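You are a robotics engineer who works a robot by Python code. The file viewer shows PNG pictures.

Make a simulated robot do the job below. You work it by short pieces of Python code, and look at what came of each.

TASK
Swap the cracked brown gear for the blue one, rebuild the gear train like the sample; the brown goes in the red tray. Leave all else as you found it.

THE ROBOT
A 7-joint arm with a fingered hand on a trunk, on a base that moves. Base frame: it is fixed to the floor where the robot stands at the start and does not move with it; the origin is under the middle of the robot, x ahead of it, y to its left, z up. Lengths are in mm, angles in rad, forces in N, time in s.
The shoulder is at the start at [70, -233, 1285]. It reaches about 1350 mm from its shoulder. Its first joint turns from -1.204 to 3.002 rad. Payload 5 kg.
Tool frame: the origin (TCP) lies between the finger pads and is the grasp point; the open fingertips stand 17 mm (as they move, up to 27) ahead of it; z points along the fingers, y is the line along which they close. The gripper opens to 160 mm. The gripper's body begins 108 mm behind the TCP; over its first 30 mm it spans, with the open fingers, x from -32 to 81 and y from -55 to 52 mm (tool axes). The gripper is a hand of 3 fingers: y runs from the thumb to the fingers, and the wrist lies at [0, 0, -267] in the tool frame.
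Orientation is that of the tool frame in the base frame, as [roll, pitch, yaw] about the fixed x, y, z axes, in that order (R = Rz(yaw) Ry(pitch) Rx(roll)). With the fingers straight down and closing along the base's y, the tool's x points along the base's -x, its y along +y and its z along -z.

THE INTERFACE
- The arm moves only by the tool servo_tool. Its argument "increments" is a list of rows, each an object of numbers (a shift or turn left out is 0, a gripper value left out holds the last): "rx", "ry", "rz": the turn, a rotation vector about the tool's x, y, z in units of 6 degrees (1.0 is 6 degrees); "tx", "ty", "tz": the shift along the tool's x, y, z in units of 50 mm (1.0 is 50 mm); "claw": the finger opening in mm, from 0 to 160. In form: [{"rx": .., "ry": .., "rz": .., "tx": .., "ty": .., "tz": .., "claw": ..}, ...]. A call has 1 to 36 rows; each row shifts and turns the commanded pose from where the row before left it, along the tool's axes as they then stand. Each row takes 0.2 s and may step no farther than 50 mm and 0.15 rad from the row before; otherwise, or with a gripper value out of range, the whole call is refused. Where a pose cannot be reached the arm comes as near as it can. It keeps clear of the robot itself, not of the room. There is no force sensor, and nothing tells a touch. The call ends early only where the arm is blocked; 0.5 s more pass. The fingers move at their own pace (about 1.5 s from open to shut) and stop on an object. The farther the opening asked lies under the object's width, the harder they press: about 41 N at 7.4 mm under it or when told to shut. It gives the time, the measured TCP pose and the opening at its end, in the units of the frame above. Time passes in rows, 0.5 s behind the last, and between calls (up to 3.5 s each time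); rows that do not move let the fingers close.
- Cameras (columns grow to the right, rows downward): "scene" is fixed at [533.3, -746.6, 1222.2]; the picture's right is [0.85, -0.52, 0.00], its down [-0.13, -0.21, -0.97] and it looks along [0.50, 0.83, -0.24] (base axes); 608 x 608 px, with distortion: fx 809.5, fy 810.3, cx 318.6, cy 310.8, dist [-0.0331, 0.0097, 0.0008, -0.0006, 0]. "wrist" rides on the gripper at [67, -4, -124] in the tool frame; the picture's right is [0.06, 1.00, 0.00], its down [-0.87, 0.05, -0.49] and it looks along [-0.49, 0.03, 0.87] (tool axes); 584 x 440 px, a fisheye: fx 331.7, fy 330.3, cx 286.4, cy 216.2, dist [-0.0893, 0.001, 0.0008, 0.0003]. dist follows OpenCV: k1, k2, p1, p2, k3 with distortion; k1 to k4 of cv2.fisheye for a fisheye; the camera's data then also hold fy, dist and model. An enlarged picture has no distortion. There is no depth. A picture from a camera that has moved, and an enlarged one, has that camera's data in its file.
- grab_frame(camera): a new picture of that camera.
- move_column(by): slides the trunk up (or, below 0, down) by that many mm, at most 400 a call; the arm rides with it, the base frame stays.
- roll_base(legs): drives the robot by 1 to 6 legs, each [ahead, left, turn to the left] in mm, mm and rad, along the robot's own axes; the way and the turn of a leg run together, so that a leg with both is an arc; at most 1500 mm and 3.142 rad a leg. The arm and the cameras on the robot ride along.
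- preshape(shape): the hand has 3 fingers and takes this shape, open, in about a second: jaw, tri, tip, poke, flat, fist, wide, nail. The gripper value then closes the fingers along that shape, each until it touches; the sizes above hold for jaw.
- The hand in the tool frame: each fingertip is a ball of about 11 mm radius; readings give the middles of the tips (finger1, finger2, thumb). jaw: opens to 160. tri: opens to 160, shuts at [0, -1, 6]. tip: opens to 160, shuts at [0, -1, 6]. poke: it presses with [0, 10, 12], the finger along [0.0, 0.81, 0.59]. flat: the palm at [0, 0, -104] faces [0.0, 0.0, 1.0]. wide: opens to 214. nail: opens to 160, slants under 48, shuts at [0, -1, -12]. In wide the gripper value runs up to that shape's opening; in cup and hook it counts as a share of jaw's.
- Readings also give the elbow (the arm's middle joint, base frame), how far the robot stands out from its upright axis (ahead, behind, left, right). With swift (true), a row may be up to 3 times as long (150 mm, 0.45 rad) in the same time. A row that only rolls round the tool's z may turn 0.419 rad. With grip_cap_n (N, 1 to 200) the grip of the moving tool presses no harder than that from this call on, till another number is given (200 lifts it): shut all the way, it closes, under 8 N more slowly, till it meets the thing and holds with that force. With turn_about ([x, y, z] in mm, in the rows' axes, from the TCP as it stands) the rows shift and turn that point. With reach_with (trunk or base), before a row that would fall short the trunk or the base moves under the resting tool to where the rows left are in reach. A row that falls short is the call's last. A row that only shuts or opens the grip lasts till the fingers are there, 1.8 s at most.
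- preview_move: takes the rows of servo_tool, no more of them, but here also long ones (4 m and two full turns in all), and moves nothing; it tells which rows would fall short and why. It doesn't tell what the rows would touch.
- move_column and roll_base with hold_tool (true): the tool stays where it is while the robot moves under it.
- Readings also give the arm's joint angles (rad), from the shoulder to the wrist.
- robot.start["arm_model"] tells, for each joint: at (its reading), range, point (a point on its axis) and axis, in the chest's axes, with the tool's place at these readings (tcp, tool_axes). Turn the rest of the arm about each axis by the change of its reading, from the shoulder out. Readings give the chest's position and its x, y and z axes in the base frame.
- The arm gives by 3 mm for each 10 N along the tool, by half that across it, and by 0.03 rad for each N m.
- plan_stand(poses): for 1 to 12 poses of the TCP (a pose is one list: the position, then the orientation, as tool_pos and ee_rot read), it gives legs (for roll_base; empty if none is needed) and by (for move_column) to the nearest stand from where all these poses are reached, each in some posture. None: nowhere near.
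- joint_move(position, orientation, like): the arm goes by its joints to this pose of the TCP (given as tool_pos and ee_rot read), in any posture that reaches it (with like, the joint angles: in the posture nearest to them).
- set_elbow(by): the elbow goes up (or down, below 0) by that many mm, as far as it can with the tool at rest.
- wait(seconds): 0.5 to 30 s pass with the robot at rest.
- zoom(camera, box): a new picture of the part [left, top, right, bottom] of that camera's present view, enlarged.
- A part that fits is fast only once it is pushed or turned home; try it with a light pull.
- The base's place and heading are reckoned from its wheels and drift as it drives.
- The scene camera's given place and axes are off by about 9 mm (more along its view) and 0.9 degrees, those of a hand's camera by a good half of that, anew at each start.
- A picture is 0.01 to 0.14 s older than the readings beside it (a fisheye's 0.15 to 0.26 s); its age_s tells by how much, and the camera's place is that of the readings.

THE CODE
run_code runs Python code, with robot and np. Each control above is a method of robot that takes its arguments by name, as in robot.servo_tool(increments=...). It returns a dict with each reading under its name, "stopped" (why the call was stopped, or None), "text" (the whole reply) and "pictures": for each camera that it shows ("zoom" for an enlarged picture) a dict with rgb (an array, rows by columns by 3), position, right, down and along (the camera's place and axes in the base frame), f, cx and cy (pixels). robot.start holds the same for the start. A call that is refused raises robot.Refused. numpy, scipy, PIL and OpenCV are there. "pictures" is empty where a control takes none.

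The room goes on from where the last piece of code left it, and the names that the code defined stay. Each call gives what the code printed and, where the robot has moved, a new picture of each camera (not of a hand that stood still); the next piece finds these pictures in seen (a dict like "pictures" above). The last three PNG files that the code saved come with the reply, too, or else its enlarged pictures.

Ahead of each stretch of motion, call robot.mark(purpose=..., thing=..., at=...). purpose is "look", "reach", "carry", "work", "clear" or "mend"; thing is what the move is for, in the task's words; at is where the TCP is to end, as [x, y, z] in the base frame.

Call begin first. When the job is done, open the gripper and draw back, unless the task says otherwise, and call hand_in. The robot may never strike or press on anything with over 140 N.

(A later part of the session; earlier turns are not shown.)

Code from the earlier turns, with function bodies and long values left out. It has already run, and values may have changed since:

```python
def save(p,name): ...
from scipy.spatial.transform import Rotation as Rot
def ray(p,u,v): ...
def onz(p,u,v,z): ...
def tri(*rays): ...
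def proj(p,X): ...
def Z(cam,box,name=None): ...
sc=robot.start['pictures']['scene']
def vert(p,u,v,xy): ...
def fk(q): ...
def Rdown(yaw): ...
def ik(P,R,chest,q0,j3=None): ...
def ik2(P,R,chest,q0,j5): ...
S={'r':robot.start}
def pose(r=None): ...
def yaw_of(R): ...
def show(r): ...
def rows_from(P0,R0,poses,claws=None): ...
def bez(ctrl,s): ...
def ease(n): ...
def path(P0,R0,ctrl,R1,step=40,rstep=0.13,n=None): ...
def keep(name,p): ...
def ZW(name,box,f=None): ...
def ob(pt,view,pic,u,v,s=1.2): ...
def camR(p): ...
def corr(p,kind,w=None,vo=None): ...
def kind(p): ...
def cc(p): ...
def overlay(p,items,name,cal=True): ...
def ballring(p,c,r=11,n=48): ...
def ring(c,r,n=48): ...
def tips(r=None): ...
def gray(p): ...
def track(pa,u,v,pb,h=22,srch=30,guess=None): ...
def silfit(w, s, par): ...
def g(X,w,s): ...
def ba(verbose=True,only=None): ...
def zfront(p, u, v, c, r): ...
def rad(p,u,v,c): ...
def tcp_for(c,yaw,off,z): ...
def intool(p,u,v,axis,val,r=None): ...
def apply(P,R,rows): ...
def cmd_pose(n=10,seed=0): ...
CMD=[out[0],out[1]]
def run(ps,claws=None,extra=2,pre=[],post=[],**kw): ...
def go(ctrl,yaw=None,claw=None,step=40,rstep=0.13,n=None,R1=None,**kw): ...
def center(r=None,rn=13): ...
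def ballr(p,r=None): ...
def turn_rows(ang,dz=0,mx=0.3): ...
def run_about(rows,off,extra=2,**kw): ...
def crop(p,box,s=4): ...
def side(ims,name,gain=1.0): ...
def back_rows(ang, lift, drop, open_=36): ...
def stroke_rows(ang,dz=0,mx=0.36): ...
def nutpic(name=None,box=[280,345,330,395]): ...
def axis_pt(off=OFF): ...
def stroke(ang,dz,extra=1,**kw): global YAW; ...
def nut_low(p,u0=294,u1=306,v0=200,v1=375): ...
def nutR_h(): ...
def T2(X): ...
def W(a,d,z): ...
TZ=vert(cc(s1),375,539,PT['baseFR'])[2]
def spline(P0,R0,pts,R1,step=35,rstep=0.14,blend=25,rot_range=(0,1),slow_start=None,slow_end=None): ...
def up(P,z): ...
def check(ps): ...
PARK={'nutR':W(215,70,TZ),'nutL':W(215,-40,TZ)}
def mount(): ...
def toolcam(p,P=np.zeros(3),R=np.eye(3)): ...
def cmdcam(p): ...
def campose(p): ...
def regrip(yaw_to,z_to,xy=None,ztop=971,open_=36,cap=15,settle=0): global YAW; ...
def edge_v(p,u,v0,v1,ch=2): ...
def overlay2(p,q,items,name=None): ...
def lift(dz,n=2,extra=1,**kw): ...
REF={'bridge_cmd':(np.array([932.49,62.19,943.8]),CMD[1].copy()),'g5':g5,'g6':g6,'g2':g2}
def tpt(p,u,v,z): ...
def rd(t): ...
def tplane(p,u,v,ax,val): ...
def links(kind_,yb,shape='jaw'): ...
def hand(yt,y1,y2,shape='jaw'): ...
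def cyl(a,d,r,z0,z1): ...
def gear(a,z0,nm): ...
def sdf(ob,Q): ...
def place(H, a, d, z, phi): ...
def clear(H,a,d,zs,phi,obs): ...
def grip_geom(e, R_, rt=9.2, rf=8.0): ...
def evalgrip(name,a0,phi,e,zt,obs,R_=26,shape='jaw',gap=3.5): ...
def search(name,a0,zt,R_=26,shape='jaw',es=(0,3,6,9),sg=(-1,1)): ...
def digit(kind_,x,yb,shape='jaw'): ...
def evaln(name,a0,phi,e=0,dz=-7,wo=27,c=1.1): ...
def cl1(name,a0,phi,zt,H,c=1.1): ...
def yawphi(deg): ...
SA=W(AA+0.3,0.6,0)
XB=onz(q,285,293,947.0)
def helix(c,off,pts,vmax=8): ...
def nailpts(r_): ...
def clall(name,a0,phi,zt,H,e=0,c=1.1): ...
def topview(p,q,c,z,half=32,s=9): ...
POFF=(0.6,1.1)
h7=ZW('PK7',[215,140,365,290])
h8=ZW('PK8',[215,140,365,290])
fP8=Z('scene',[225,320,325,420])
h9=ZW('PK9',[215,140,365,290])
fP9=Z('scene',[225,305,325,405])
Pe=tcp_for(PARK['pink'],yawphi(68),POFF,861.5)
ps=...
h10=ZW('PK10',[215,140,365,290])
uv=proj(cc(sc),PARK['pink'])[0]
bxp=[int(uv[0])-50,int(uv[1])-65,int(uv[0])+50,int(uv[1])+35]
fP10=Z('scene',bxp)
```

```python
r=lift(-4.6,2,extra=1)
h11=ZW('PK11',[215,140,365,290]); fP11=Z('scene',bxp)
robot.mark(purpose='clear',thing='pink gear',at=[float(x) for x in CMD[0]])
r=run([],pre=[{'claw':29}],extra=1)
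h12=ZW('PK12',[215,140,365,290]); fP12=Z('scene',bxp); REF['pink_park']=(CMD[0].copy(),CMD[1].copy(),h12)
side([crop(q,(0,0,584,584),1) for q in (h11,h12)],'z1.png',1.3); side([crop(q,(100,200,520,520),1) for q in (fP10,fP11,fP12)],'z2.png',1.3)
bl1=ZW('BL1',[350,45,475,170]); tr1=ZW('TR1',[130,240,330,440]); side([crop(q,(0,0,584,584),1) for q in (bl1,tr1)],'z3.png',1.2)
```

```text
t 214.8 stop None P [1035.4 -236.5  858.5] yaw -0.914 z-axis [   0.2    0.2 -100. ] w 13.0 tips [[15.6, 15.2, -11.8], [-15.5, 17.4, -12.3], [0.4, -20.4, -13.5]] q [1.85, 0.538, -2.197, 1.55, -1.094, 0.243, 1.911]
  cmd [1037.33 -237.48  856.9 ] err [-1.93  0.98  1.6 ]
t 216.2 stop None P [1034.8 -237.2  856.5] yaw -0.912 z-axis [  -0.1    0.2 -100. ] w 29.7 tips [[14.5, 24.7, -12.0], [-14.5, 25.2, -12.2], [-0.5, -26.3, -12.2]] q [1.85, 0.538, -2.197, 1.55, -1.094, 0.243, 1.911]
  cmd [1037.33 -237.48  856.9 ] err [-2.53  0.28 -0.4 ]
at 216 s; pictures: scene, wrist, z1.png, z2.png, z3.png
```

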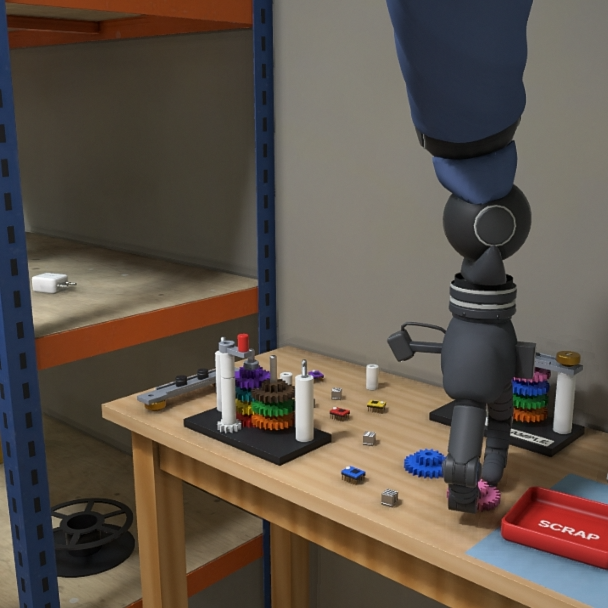

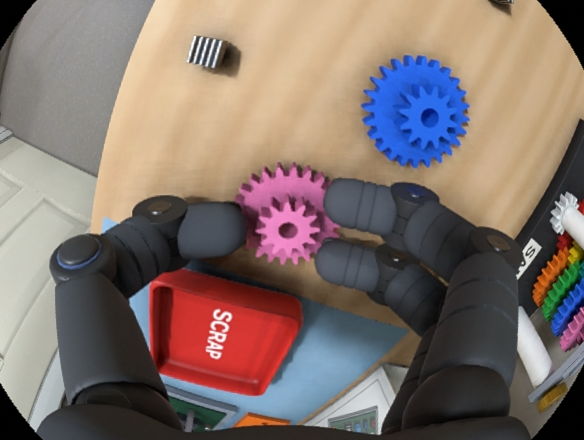

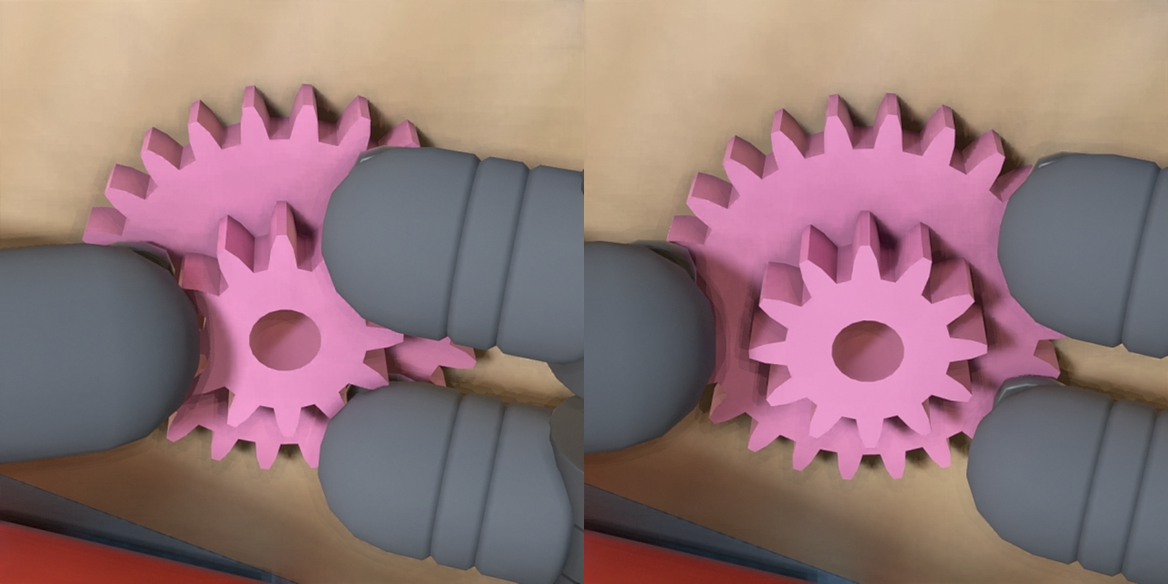

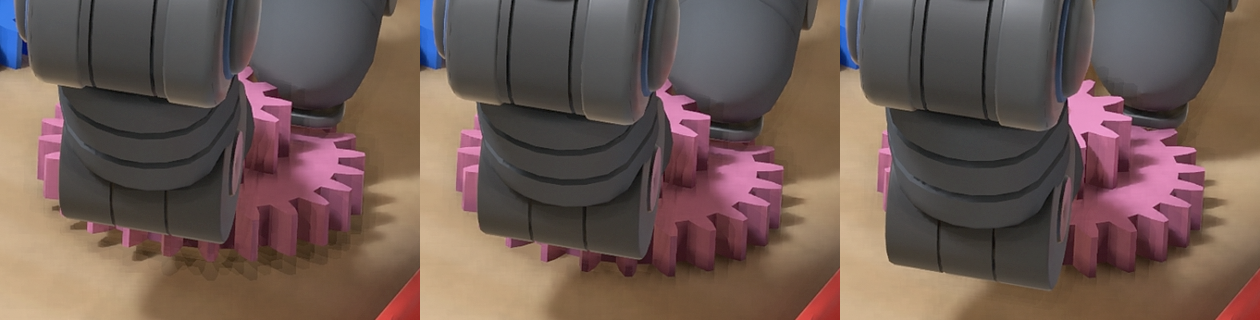

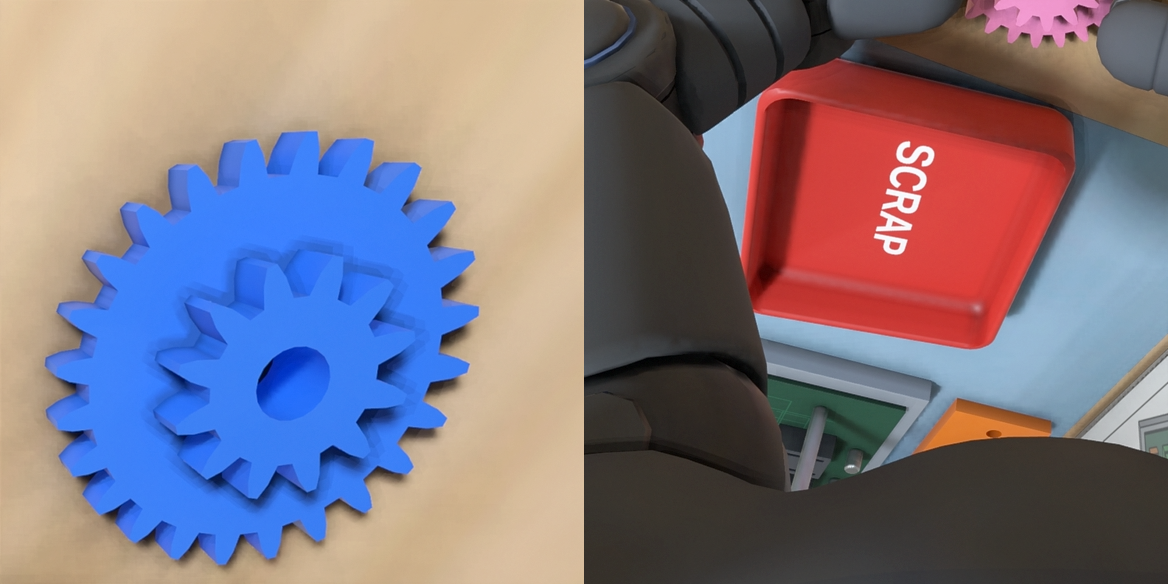

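```python
PARK['blue']=onz(cmdcam(bl1),293,384,867.9); print('blue',T2(PARK['blue']))
PARK['pink_seen']=onz(cmdcam(h12),284,351,867.9); print('pink',T2(PARK['pink_seen']))
TRAY=[onz(cmdcam(tr1),u,v,872) for u,v in [(176,90),(492,155),(407,350),(158,310)]]; print([T2(x) for x in TRAY])
TILT=Rot.from_euler('xy',[-2,-2],degrees=True).as_matrix()
def Rg(phi,T_=np.eye(3)): return Rdown(yawphi(phi))@T_
def tcpg(c,phi,off,z,T_=np.eye(3),zc=-11):
    R=Rg(phi,T_); P=np.array([c[0],c[1],0.])-R@np.array([off[0],off[1],zc]); P[2]=z; return P
QOFF=(-1.2,1.1)
Pe=tcpg(SA,125,QOFF,972,TILT)
robot.mark(purpose='reach',thing='purple gear with its spacer ring',at=[float(Pe[0]),float(Pe[1]),914])
dy=yawphi(125)+2*np.pi-yawphi(68)
ps=spline(CMD[0],CMD[1],[up(CMD[0],1005),up(Pe,1005),Pe],(dy,),blend=[70,25],rot_range=(0.15,0.93),rstep=0.36,slow_start=(8,8))
n=len(ps); ps=[(P_,R_@Rot.from_rotvec(Rot.from_matrix(TILT).as_rotvec()*np.clip((i+1-n/2)/(n/2),0,1)).as_matrix()) for i,(P_,R_) in enumerate(ps)]
print(n,robot.preview_move(increments=rows_from(CMD[0],CMD[1],ps))['text'])
r=run(ps,extra=2,swift=True); print(r['text'])
j1=ZW('PU1',[215,120,365,270],'z1.png'); fU1=Z('scene',[200,305,320,425],'z2.png'); print(campose(j1)[0])
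```

```text
blue [-135.25   48.29  867.9 ]
pink [-206.     20.67  867.9 ]
[array([-261.59,  -29.01,  872.  ]), array([-247.63,   49.59,  872.  ]), array([-340.33,   65.93,  872.  ]), array([-354.33,  -12.94,  872.  ])]
21 every row is in reach
fingertips at the last pose, as now bent (base frame): [[966.0, 44.0, 984.0], [957.0, 15.0, 985.0], [913.0, 46.0, 984.0]]
t 220.9 stop None P [939.7  38.1 971.6] yaw -1.902 z-axis [  2.   -4.3 -99.9] w 29.6 tips [[14.5, 24.7, -12.0], [-14.5, 25.2, -12.2], [-0.5, -26.3, -12.2]] q [2.196, 0.058, -2.393, 1.758, -0.764, 0.466, -2.754]
  cmd [938.97  37.03 972.  ] err [ 0.73  1.07 -0.4 ]
clock: 220.9
tool_pos: [939.7, 38.1, 971.6]
ee_rot: [3.109, 0.034, 1.24]
width: 29.6
shape: nail
fingertips: [[14.5, 24.7, -12.0], [-14.5, 25.2, -12.2], [-0.5, -26.3, -12.2]]
joint angles: [2.196, 0.058, -2.393, 1.758, -0.764, 0.466, -2.754]
elbow: [721.1, -236.4, 1591.9]
joints allow a turn about the tool's z of: [5.934, -0.349]
trunk travel left (down, up): [-676.0, 264.0]
robot x, y, heading: [177.9, 3.5, -0.001]
stands out: [849.0, 280.0, 280.0, 329.0]
chest position: [185.0, -1.1, 1284.2]
chest axes: [[1.0, 0.0018, -0.0048], [-0.0017, 1.0, 0.0017], [0.0048, -0.0017, 1.0]]
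[937.03  37.34 971.54]
at 221 s; pictures: scene, wrist, z1.png, z2.png
```

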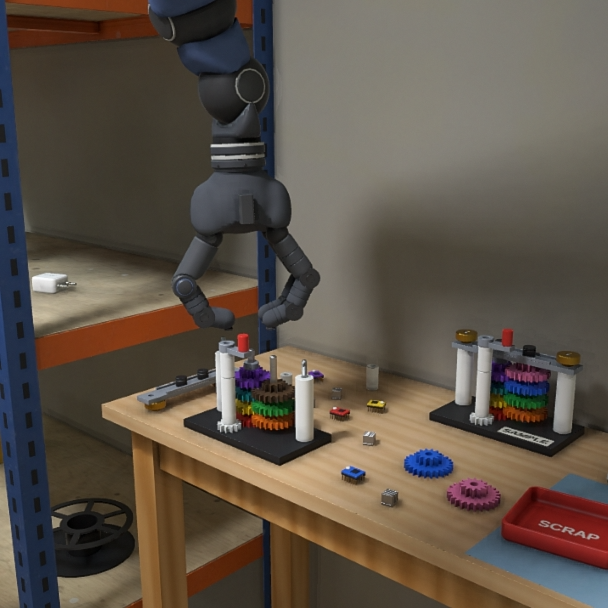

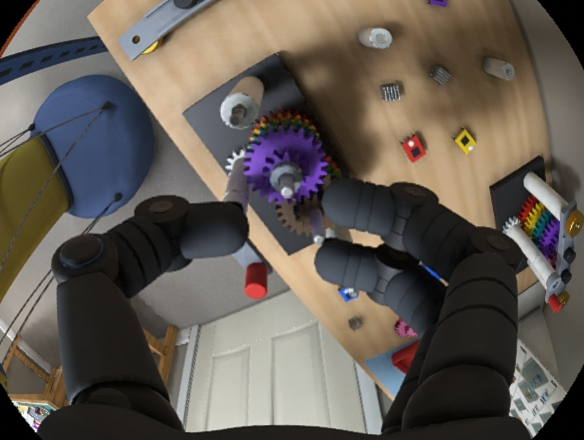

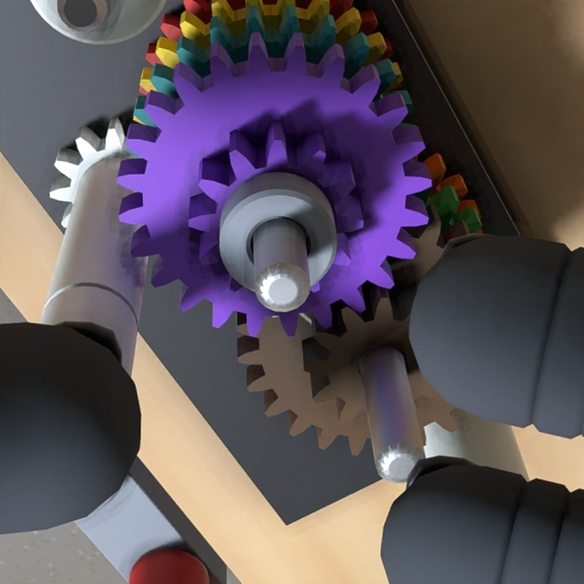

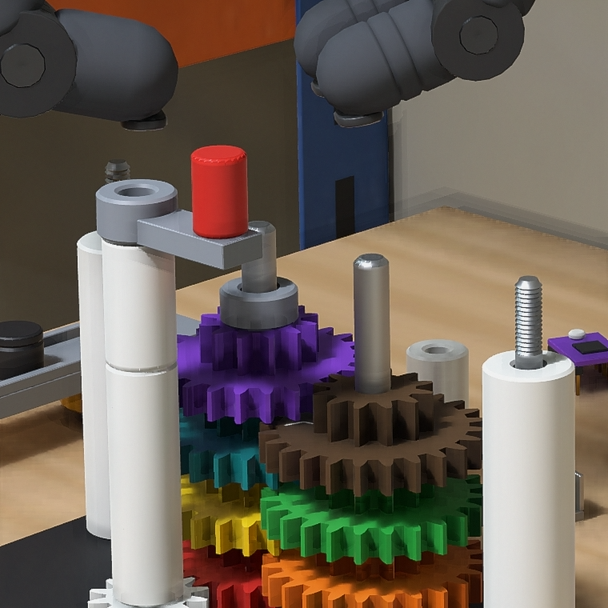

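```python
q=cmdcam(j1); XA=onz(q,283,292,947.0); print(T2(XA),'B',T2(onz(q,399,466,947.0)),'studL',T2(onz(q,78,12,952.8)))
Pg=tcpg(XA,125,QOFF,913.7,TILT)
ps=path(CMD[0],CMD[1],[up(Pg,968),up(Pg,966),up(Pg,940)],CMD[1],step=9)
r=run(ps,[28]+[None]*(len(ps)-1),extra=1)
j2=ZW('PU2',[130,120,430,420],'z1.png'); fU2=Z('scene',[200,305,320,425],'z2.png'); print(campose(j2)[0])
```

```text
[ 83.1    1.59 947.  ] B [ 47.64   1.2  947.  ] studL [130.82   1.65 952.8 ]
t 222.5 stop None P [939.1  36.9 938.9] yaw -1.904 z-axis [  2.   -4.3 -99.9] w 29.6 tips [[14.5, 24.7, -12.0], [-14.5, 25.2, -12.2], [-0.5, -26.3, -12.2]] q [2.154, 0.051, -2.407, 1.751, -0.752, 0.428, -2.752]
  cmd [940.16  36.49 940.  ] err [-1.06  0.41 -1.1 ]
[938.09  36.39 940.04]
at 223 s; pictures: scene, wrist, z1.png, z2.png
```

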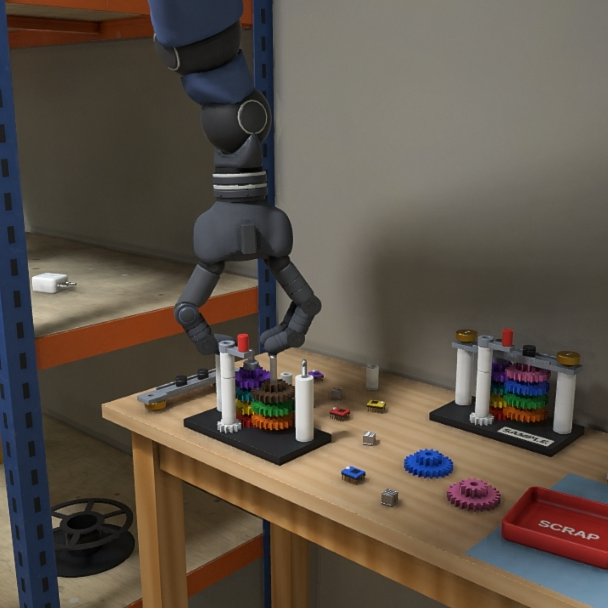

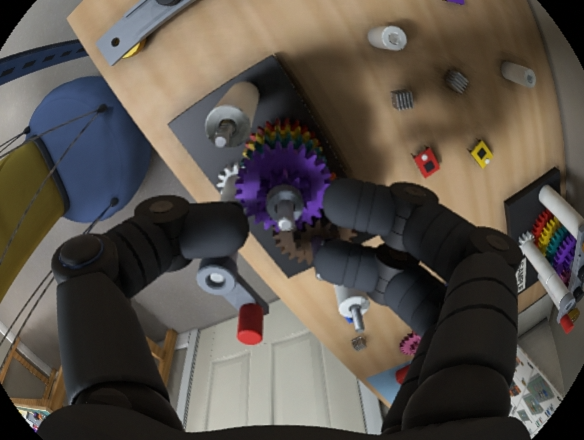

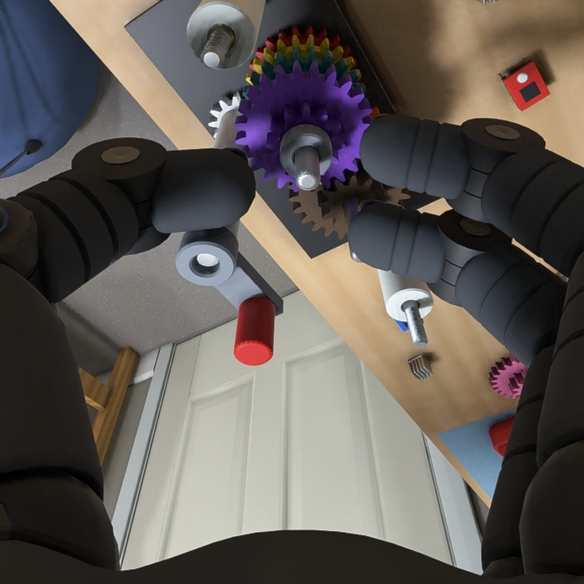

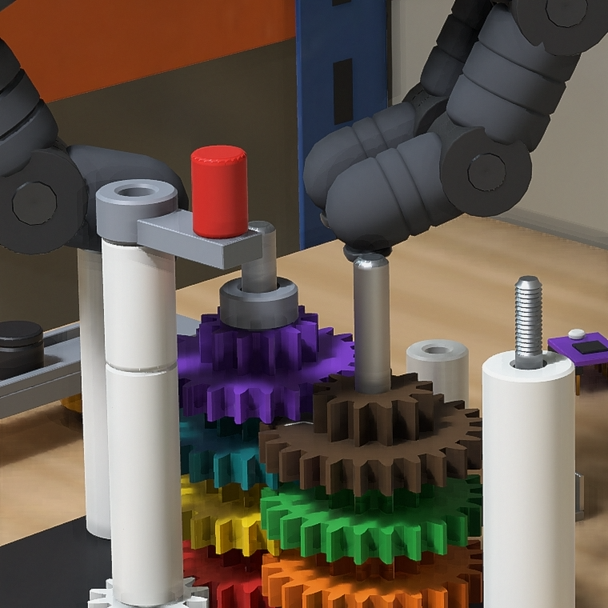

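```python
j2b=ZW('PU2b',[215,140,365,290]); print(T2(onz(cmdcam(j2b),282,325,947)))
r=go([Pg],step=7,extra=1)
j3=ZW('PU3',[215,140,365,290]); fU3=Z('scene',[205,325,305,425])
print(pose()[0]-CMD[0],campose(j3)[0]-CMD[0])
if not r['stopped']:
    r=run([],pre=[{'claw':0}],extra=7,grip_cap_n=9)
j4=ZW('PU4',[215,140,365,290]); fU4=Z('scene',[205,325,305,425])
side([crop(q,(0,0,584,584),1) for q in (j3,j4)],'z1.png',1.4); side([crop(q,(0,0,608,500),1) for q in (fU3,fU4)],'z2.png',1.3)
```

```text
[ 84.3    2.53 947.  ]
t 224.3 stop None P [938.3  37.5 914.5] yaw -1.904 z-axis [  2.   -4.3 -99.9] w 29.7 tips [[14.5, 24.7, -12.0], [-14.5, 25.2, -12.2], [-0.5, -26.3, -12.2]] q [2.117, 0.044, -2.416, 1.742, -0.744, 0.396, -2.751]
  cmd [940.16  36.49 913.7 ] err [-1.86  1.01  0.8 ]
[-1.86  1.01  0.8 ] [-1.69  1.14 -0.95]
t 226.5 stop None P [937.8  37.4 914.9] yaw -1.904 z-axis [  2.   -4.3 -99.9] w 15.9 tips [[16.0, 18.2, -13.0], [-14.9, 15.7, -12.0], [0.2, -20.1, -14.1]] q [2.119, 0.044, -2.416, 1.742, -0.744, 0.396, -2.751]
  cmd [940.16  36.49 913.7 ] err [-2.36  0.91  1.2 ]
at 227 s; pictures: scene, wrist, z1.png, z2.png
```

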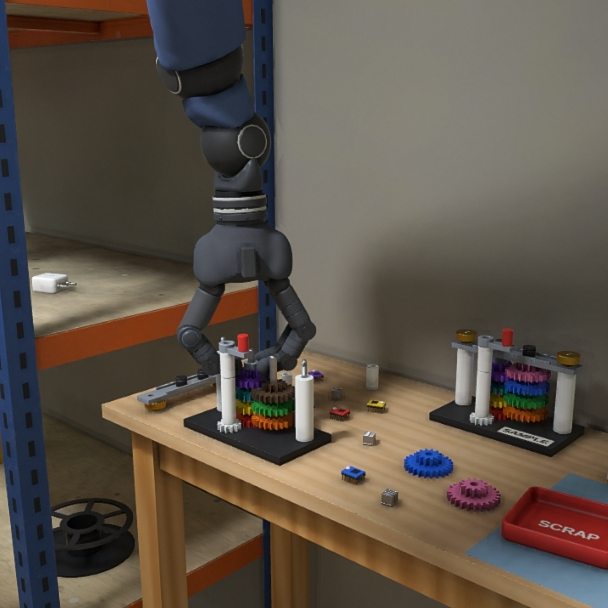

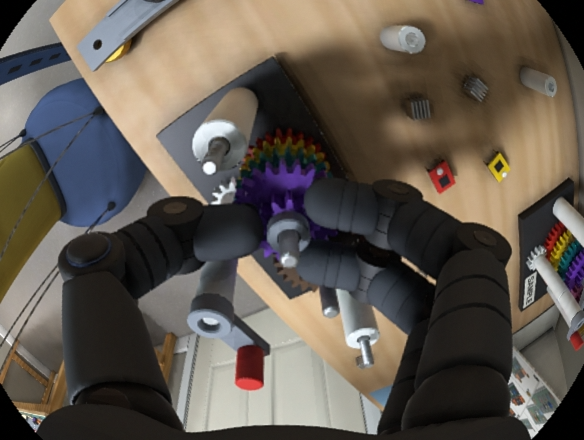

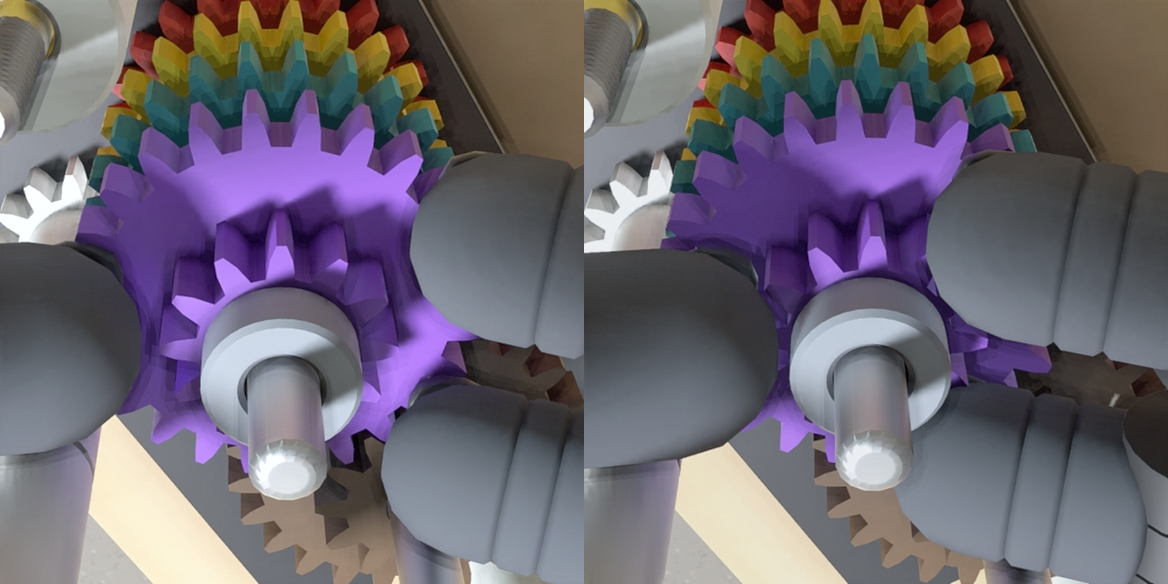

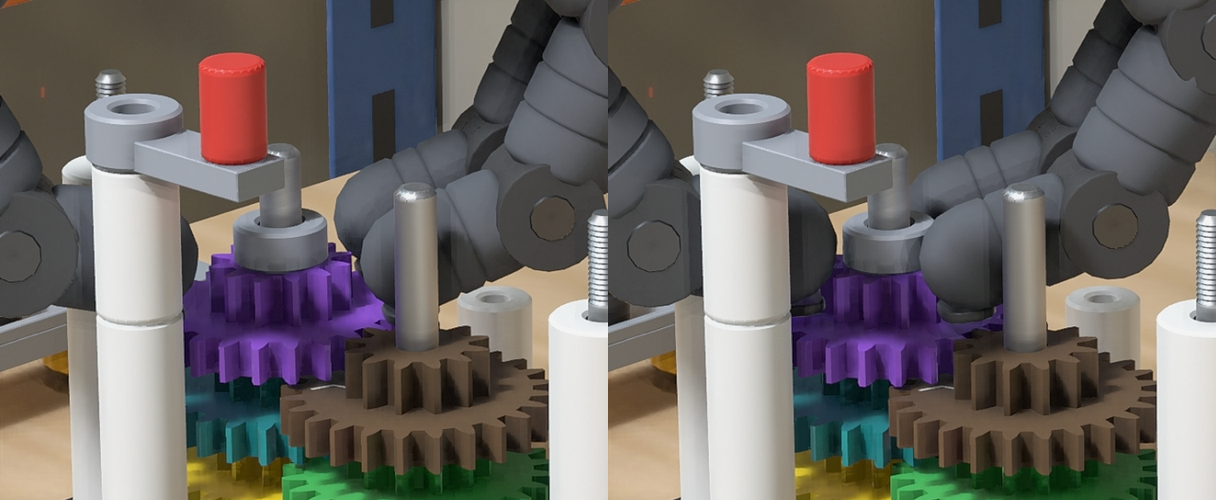

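```python
robot.mark(purpose='carry',thing='purple gear with its spacer ring',at=[float(CMD[0][0]),float(CMD[0][1]),924])
REF['purple_seat']=(CMD[0].copy(),CMD[1].copy(),j4)
r=go([CMD[0]+[0,0,11]],step=3.2,extra=1)
j5=ZW('PU5',[215,140,365,290]); fU5=Z('scene',[205,325,305,425])
side([crop(j5,(0,0,584,584),1),crop(fU5,(0,0,608,584),1)],'z1.png',1.4)
for u,v in ((285,235),(240,240),(265,110),(320,105),(250,350)):
    print((u,v),np.round(np.array(track(j4,u,v,j5,h=16,srch=20))-[u,v,0],2))
```

```text
t 228.9 stop None P [939.5  36.7 924.2] yaw -1.902 z-axis [  2.   -4.3 -99.9] w 11.1 tips [[14.3, 16.3, -12.1], [-15.2, 12.0, -12.1], [0.0, -18.4, -13.1]] q [2.131, 0.047, -2.41, 1.745, -0.749, 0.408, -2.752]
  cmd [940.16  36.49 924.7 ] err [-0.66  0.21 -0.5 ]
(285, 235) [  1.6  -20.     0.93]
(240, 240) [ 13.15 -20.     0.59]
(265, 110) [  0.96 -18.08   0.95]
(320, 105) [ -0.28 -17.     0.99]
(250, 350) [ -5.85 -20.     0.75]
at 229 s; pictures: scene, wrist, z1.png
```

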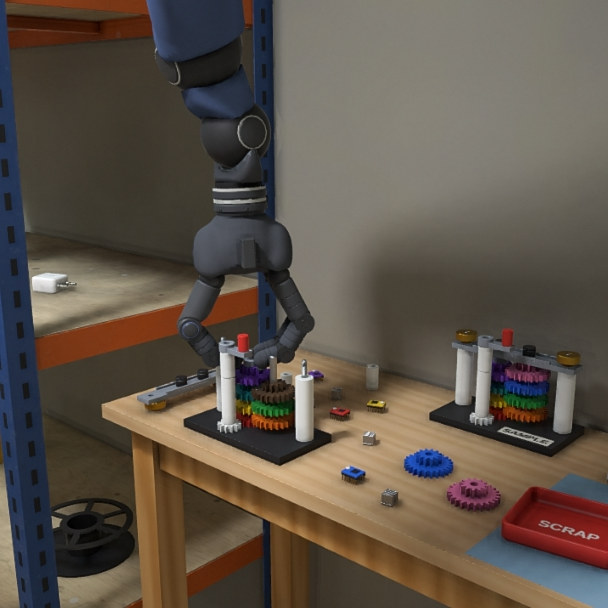

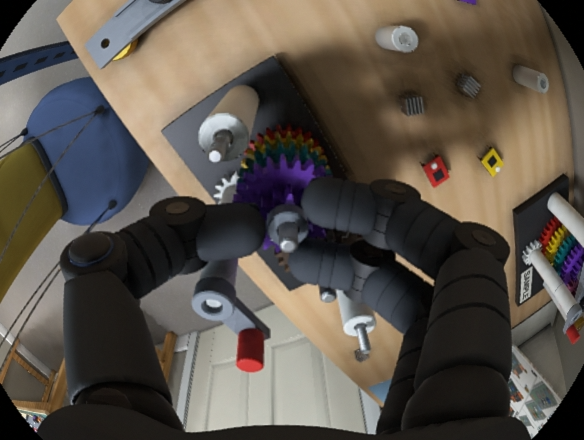

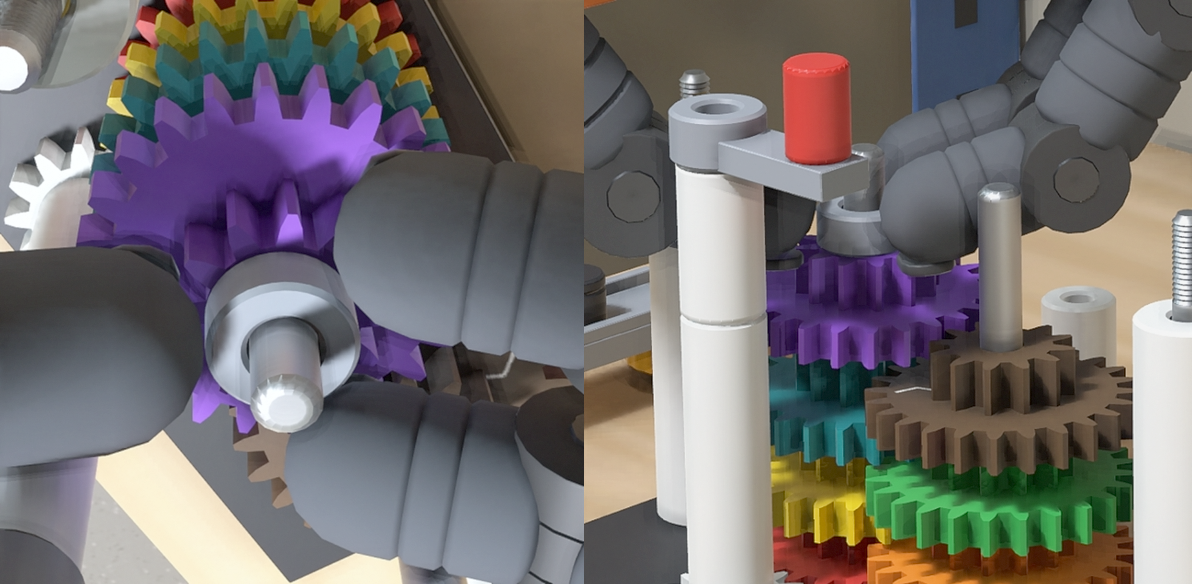

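```python
zU=Z('scene',[228,352,278,402]); zW=ZW('PU6',[245,185,335,275])
side([crop(zU,(0,0,608,584),1),crop(zW,(0,0,584,584),1)],'z1.png',1.7)
side([crop(q,(150,190,420,400),2) for q in (fU3,fU4,fU5)],'z2.png',1.7)
```

```text
at 229 s; pictures: z1.png, z2.png
```

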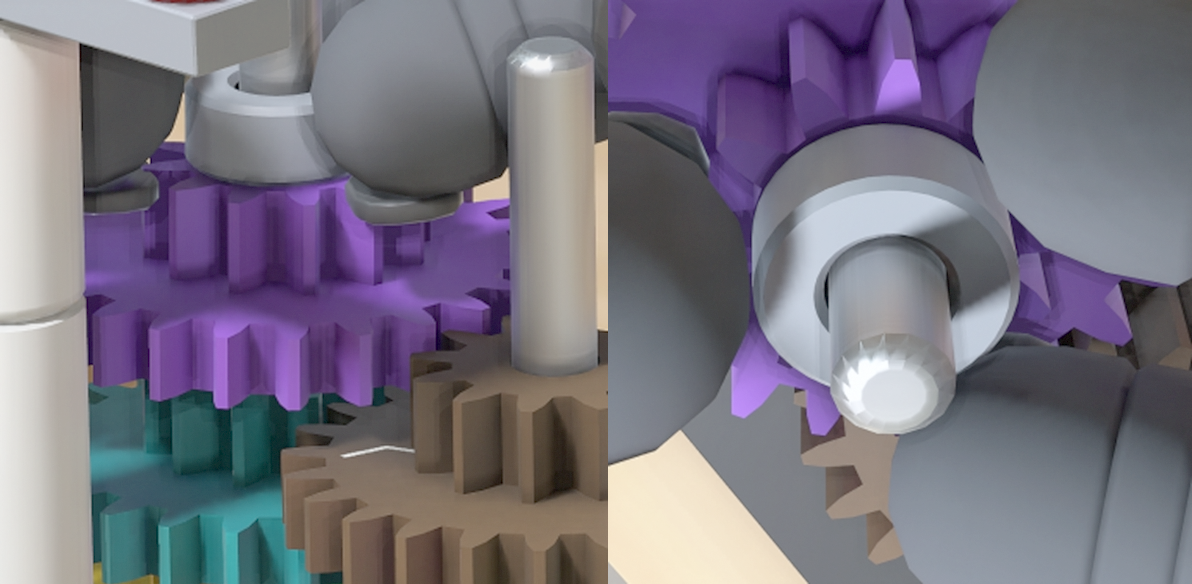

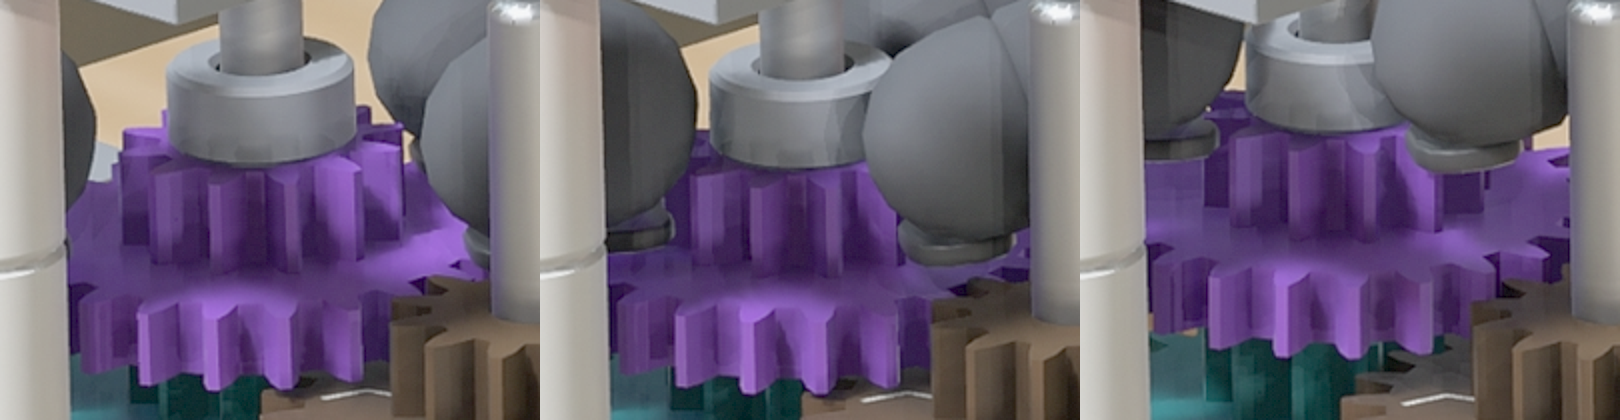

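```python
Rr=REF['purple_seat'][1]; Pp=np.array([938.3,37.4,0])
def w_(x,y): return Pp+Rr@np.array([x,y,-2])
print('thumb nail near-bottom edge',vert(cc(fU4),200,315,w_(-6,-15)))
print('finger2 nail near-bottom edge',vert(cc(fU4),358,323,w_(-21,14)))
print('wheel top (front)',zfront(fU4,262,352,XA,26),'wheel bottom',zfront(fU4,262,388,XA,26),'pinion top',zfront(fU4,258,283,XA,14))
for nm,p_,u,v,y in (('open',fU3,12,252,-50),('closed',fU4,42,245,-44)): print(nm,'thumb pin',vert(cc(p_),u,v,w_(-13,y)))
for nm,p_,u,v,y in (('open',fU3,553,217,47),('closed',fU4,503,218,38.5)): print(nm,'finger pin',vert(cc(p_),u,v,w_(-27,y)))
# hand height from the wrist picture: shaft top and pinion tooth
for nm,p_,uv in (('j3',j3,(288,468)),('j4',j4,(291,460)),('j5',j5,(289,408))):
    o,d=ray(toolcam(p_,np.zeros(3),Rr),*uv); print(nm,'shaft top rel TCP at z-offsets',[np.round((Rr.T@(o+d*(h_-o[2])/d[2]))[:2],2) for h_ in (947-912.5,947-913.5,947-914.5,947-924)])
```

```text
thumb nail near-bottom edge [922.17  36.66 916.71]
finger2 nail near-bottom edge [943.59  13.68 917.96]
wheel top (front) 915.4481265874451 wheel bottom 908.345319065944 pinion top 924.6022597664667
open thumb pin [886.33  41.62 934.31]
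closed thumb pin [891.62  39.85 935.23]
open finger pin [975.57  -4.26 938.22]
closed finger pin [966.69  -0.99 938.67]
j3 shaft top rel TCP at z-offsets [array([0.82, 1.65]), array([0.03, 1.71]), array([-0.76,  1.77]), array([-8.27,  2.32])]
j4 shaft top rel TCP at z-offsets [array([1.82, 1.87]), array([1.04, 1.93]), array([0.26, 1.99]), array([-7.14,  2.57])]
j5 shaft top rel TCP at z-offsets [array([8.06, 1.23]), array([7.34, 1.28]), array([6.63, 1.34]), array([-0.13,  1.85])]
at 229 s; pictures: none, as the robot has not moved
```

```python
robot.mark(purpose='mend',thing='purple gear: grip it lower',at=[float(Pg[0]),float(Pg[1]),912])
ps=[(CMD[0]+[0,0,-3.3],CMD[1])]; r=run(ps,extra=0,post=[{'claw':26}])
r=go([up(Pg,911.5)],step=4,extra=1)
j6=ZW('PU7',[215,140,365,290]); fU6=Z('scene',[205,325,305,425])
r=run([],pre=[{'claw':0}],extra=6,grip_cap_n=12)
j7=ZW('PU8',[215,140,365,290]); fU7=Z('scene',[205,325,305,425])
side([crop(q,(0,0,584,584),1) for q in (j6,j7)],'z1.png',1.4); side([crop(q,(150,190,420,400),2) for q in (fU4,fU6,fU7)],'z2.png',1.7)
```

```text
t 230.2 stop None P [939.2  38.3 922.2] yaw -1.904 z-axis [  2.   -4.3 -99.9] w 25.6 tips [[14.7, 22.9, -12.6], [-14.8, 23.8, -11.1], [0.2, -25.9, -13.4]] q [2.128, 0.045, -2.412, 1.744, -0.749, 0.405, -2.752]
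  cmd [940.16  36.49 921.4 ] err [-0.96  1.81  0.8 ]
t 231.3 stop None P [939.1  37.3 913.8] yaw -1.903 z-axis [  2.   -4.2 -99.9] w 26.3 tips [[14.8, 24.4, -12.4], [-14.4, 23.5, -11.9], [0.4, -24.7, -13.2]] q [2.115, 0.044, -2.416, 1.74, -0.745, 0.396, -2.752]
  cmd [940.16  36.49 911.5 ] err [-1.06  0.81  2.3 ]
t 235.8 stop None P [939.4  36.7 914.1] yaw -1.909 z-axis [  2.2  -4.7 -99.9] w 9.9 tips [[14.8, 13.5, -13.0], [-15.1, 13.3, -13.7], [-0.2, -18.4, -14.3]] q [2.115, 0.044, -2.416, 1.74, -0.749, 0.393, -2.747]
  cmd [940.16  36.49 911.5 ] err [-0.76  0.21  2.6 ]
at 238 s; pictures: scene, wrist, z1.png, z2.png
```

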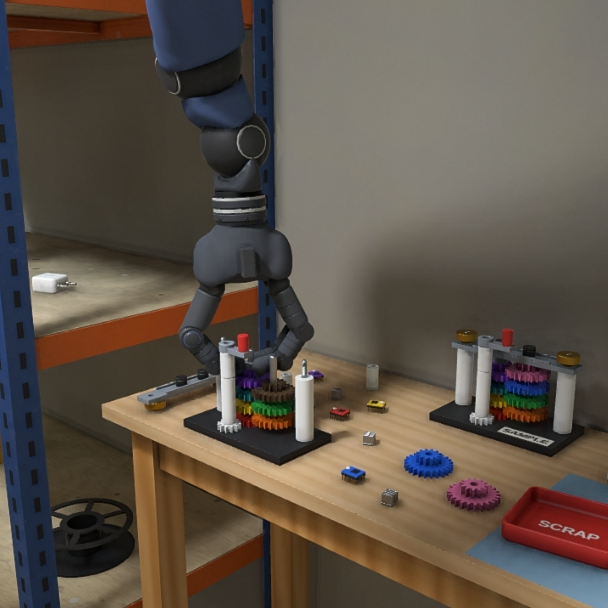

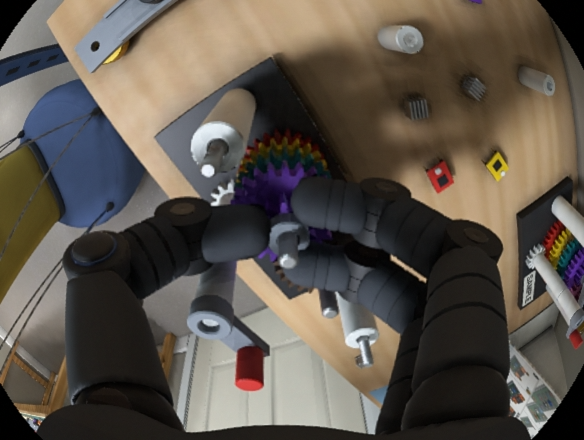

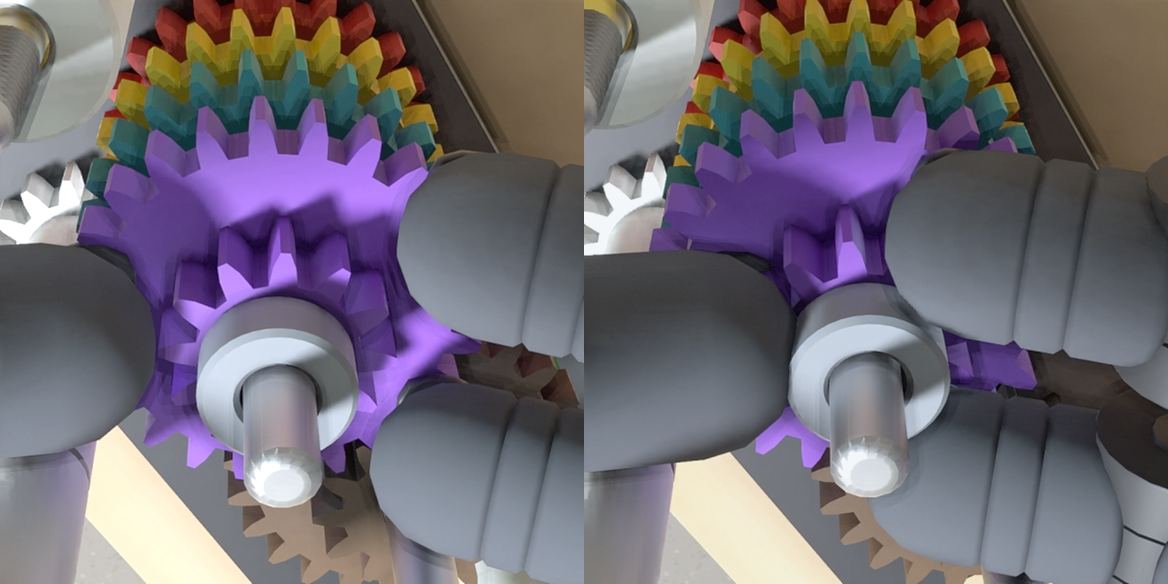

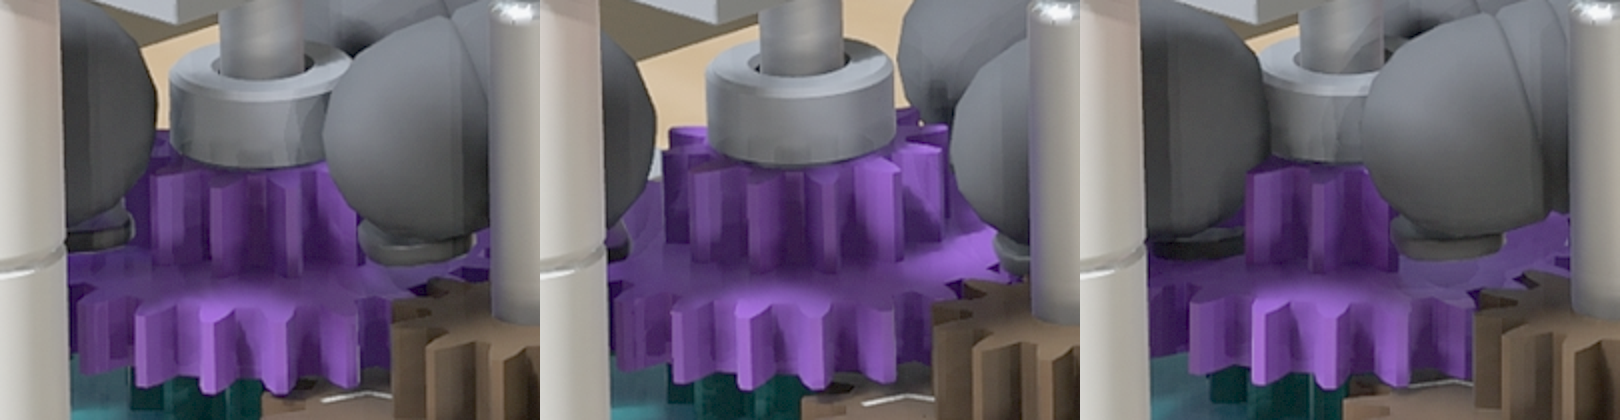

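```python
robot.mark(purpose='carry',thing='purple gear with its spacer ring',at=[float(CMD[0][0]),float(CMD[0][1]),926])
r=go([up(Pg,925.5)],step=3.2,extra=1)
j8=ZW('PU9',[215,140,365,290]); fU8=Z('scene',[205,325,305,425])
side([crop(j8,(0,0,584,584),1),crop(fU8,(0,0,608,584),1)],'z1.png',1.4)
zU=Z('scene',[228,347,278,397]); side([crop(zU,(0,0,608,584),1)],'z2.png',1.7)
```

```text
t 240.3 stop None P [939.   35.6 921.6] yaw -1.907 z-axis [  2.2  -4.7 -99.9] w 4.5 tips [[14.8, 11.5, -11.8], [-14.9, 10.8, -11.1], [0.0, -17.0, -11.4]] q [2.128, 0.047, -2.41, 1.745, -0.752, 0.403, -2.751]
  cmd [940.16  36.49 925.5 ] err [-1.16 -0.89 -3.9 ]
at 240 s; pictures: scene, wrist, z1.png, z2.png
```

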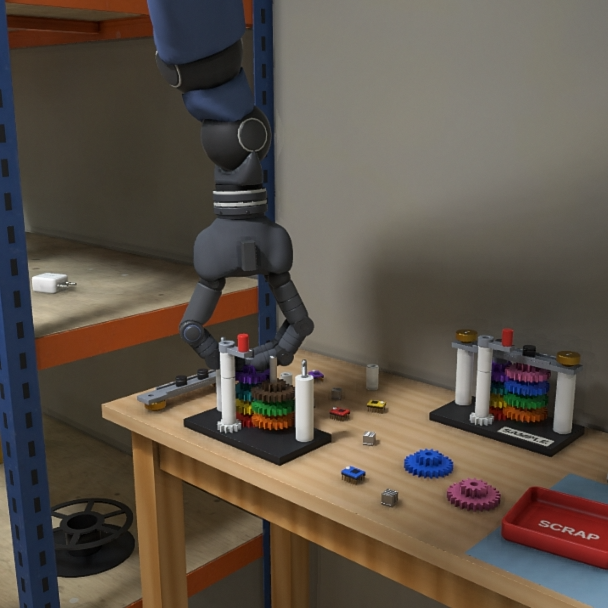

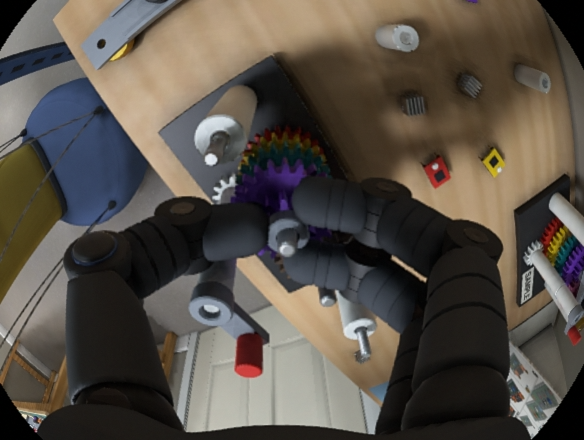

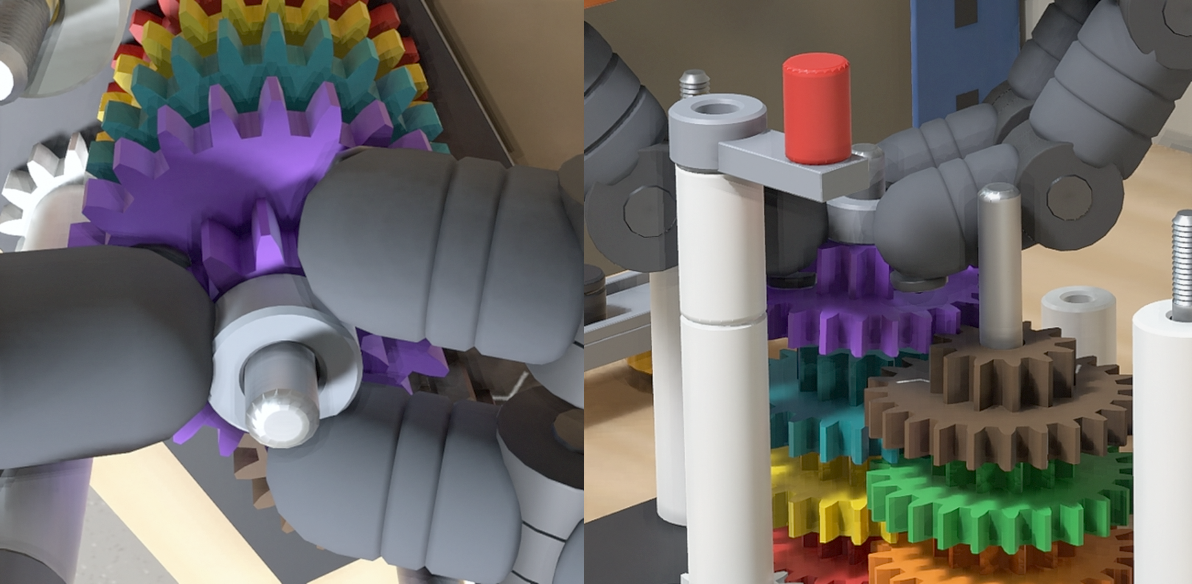

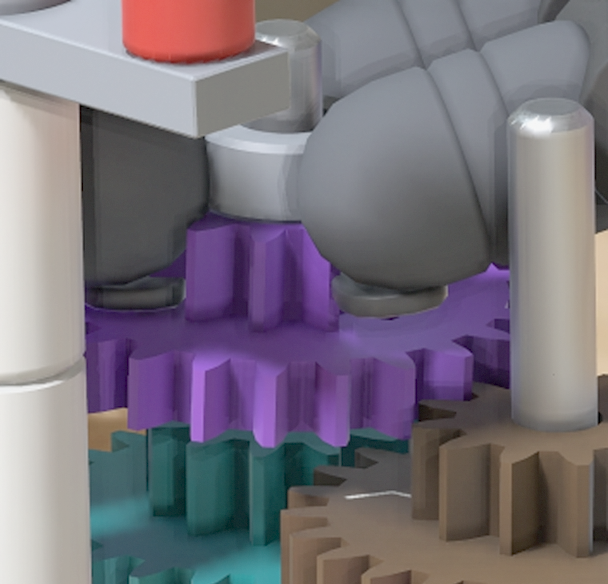

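```python
a=Z('scene',[185,310,345,470],'s1.png')
b=ZW('w1.png',[190,150,400,360]) if False else None
```

```text
(name, box, f=None)
at 240 s; pictures: s1.png
```

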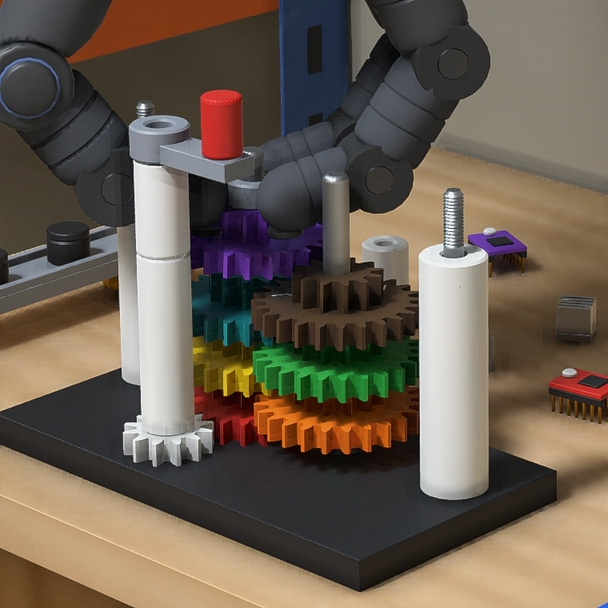

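```python
a=Z('scene',[215,335,305,425],'s1.png')
b=Z('wrist',[170,130,410,370],'w1.png')
c=Z('wrist',[72,0,512,440],'w2.png')
print(S['r']['text'])
```

```text
clock: 240.3
tool_pos: [939.0, 35.6, 921.6]
ee_rot: [3.105, 0.037, 1.235]
width: 4.5
shape: nail
fingertips: [[14.8, 11.5, -11.8], [-14.9, 10.8, -11.1], [0.0, -17.0, -11.4]]
joint angles: [2.128, 0.047, -2.41, 1.745, -0.752, 0.403, -2.751]
elbow: [742.0, -233.0, 1559.3]
joints allow a turn about the tool's z of: [5.934, -0.349]
trunk travel left (down, up): [-676.0, 264.0]
robot x, y, heading: [178.0, 3.5, -0.001]
stands out: [842.0, 280.0, 280.0, 324.0]
chest position: [186.2, -0.8, 1283.4]
chest axes: [[1.0, 0.0017, -0.0051], [-0.0017, 1.0, 0.0017], [0.0051, -0.0017, 1.0]]
at 240 s; pictures: s1.png, w1.png, w2.png
```

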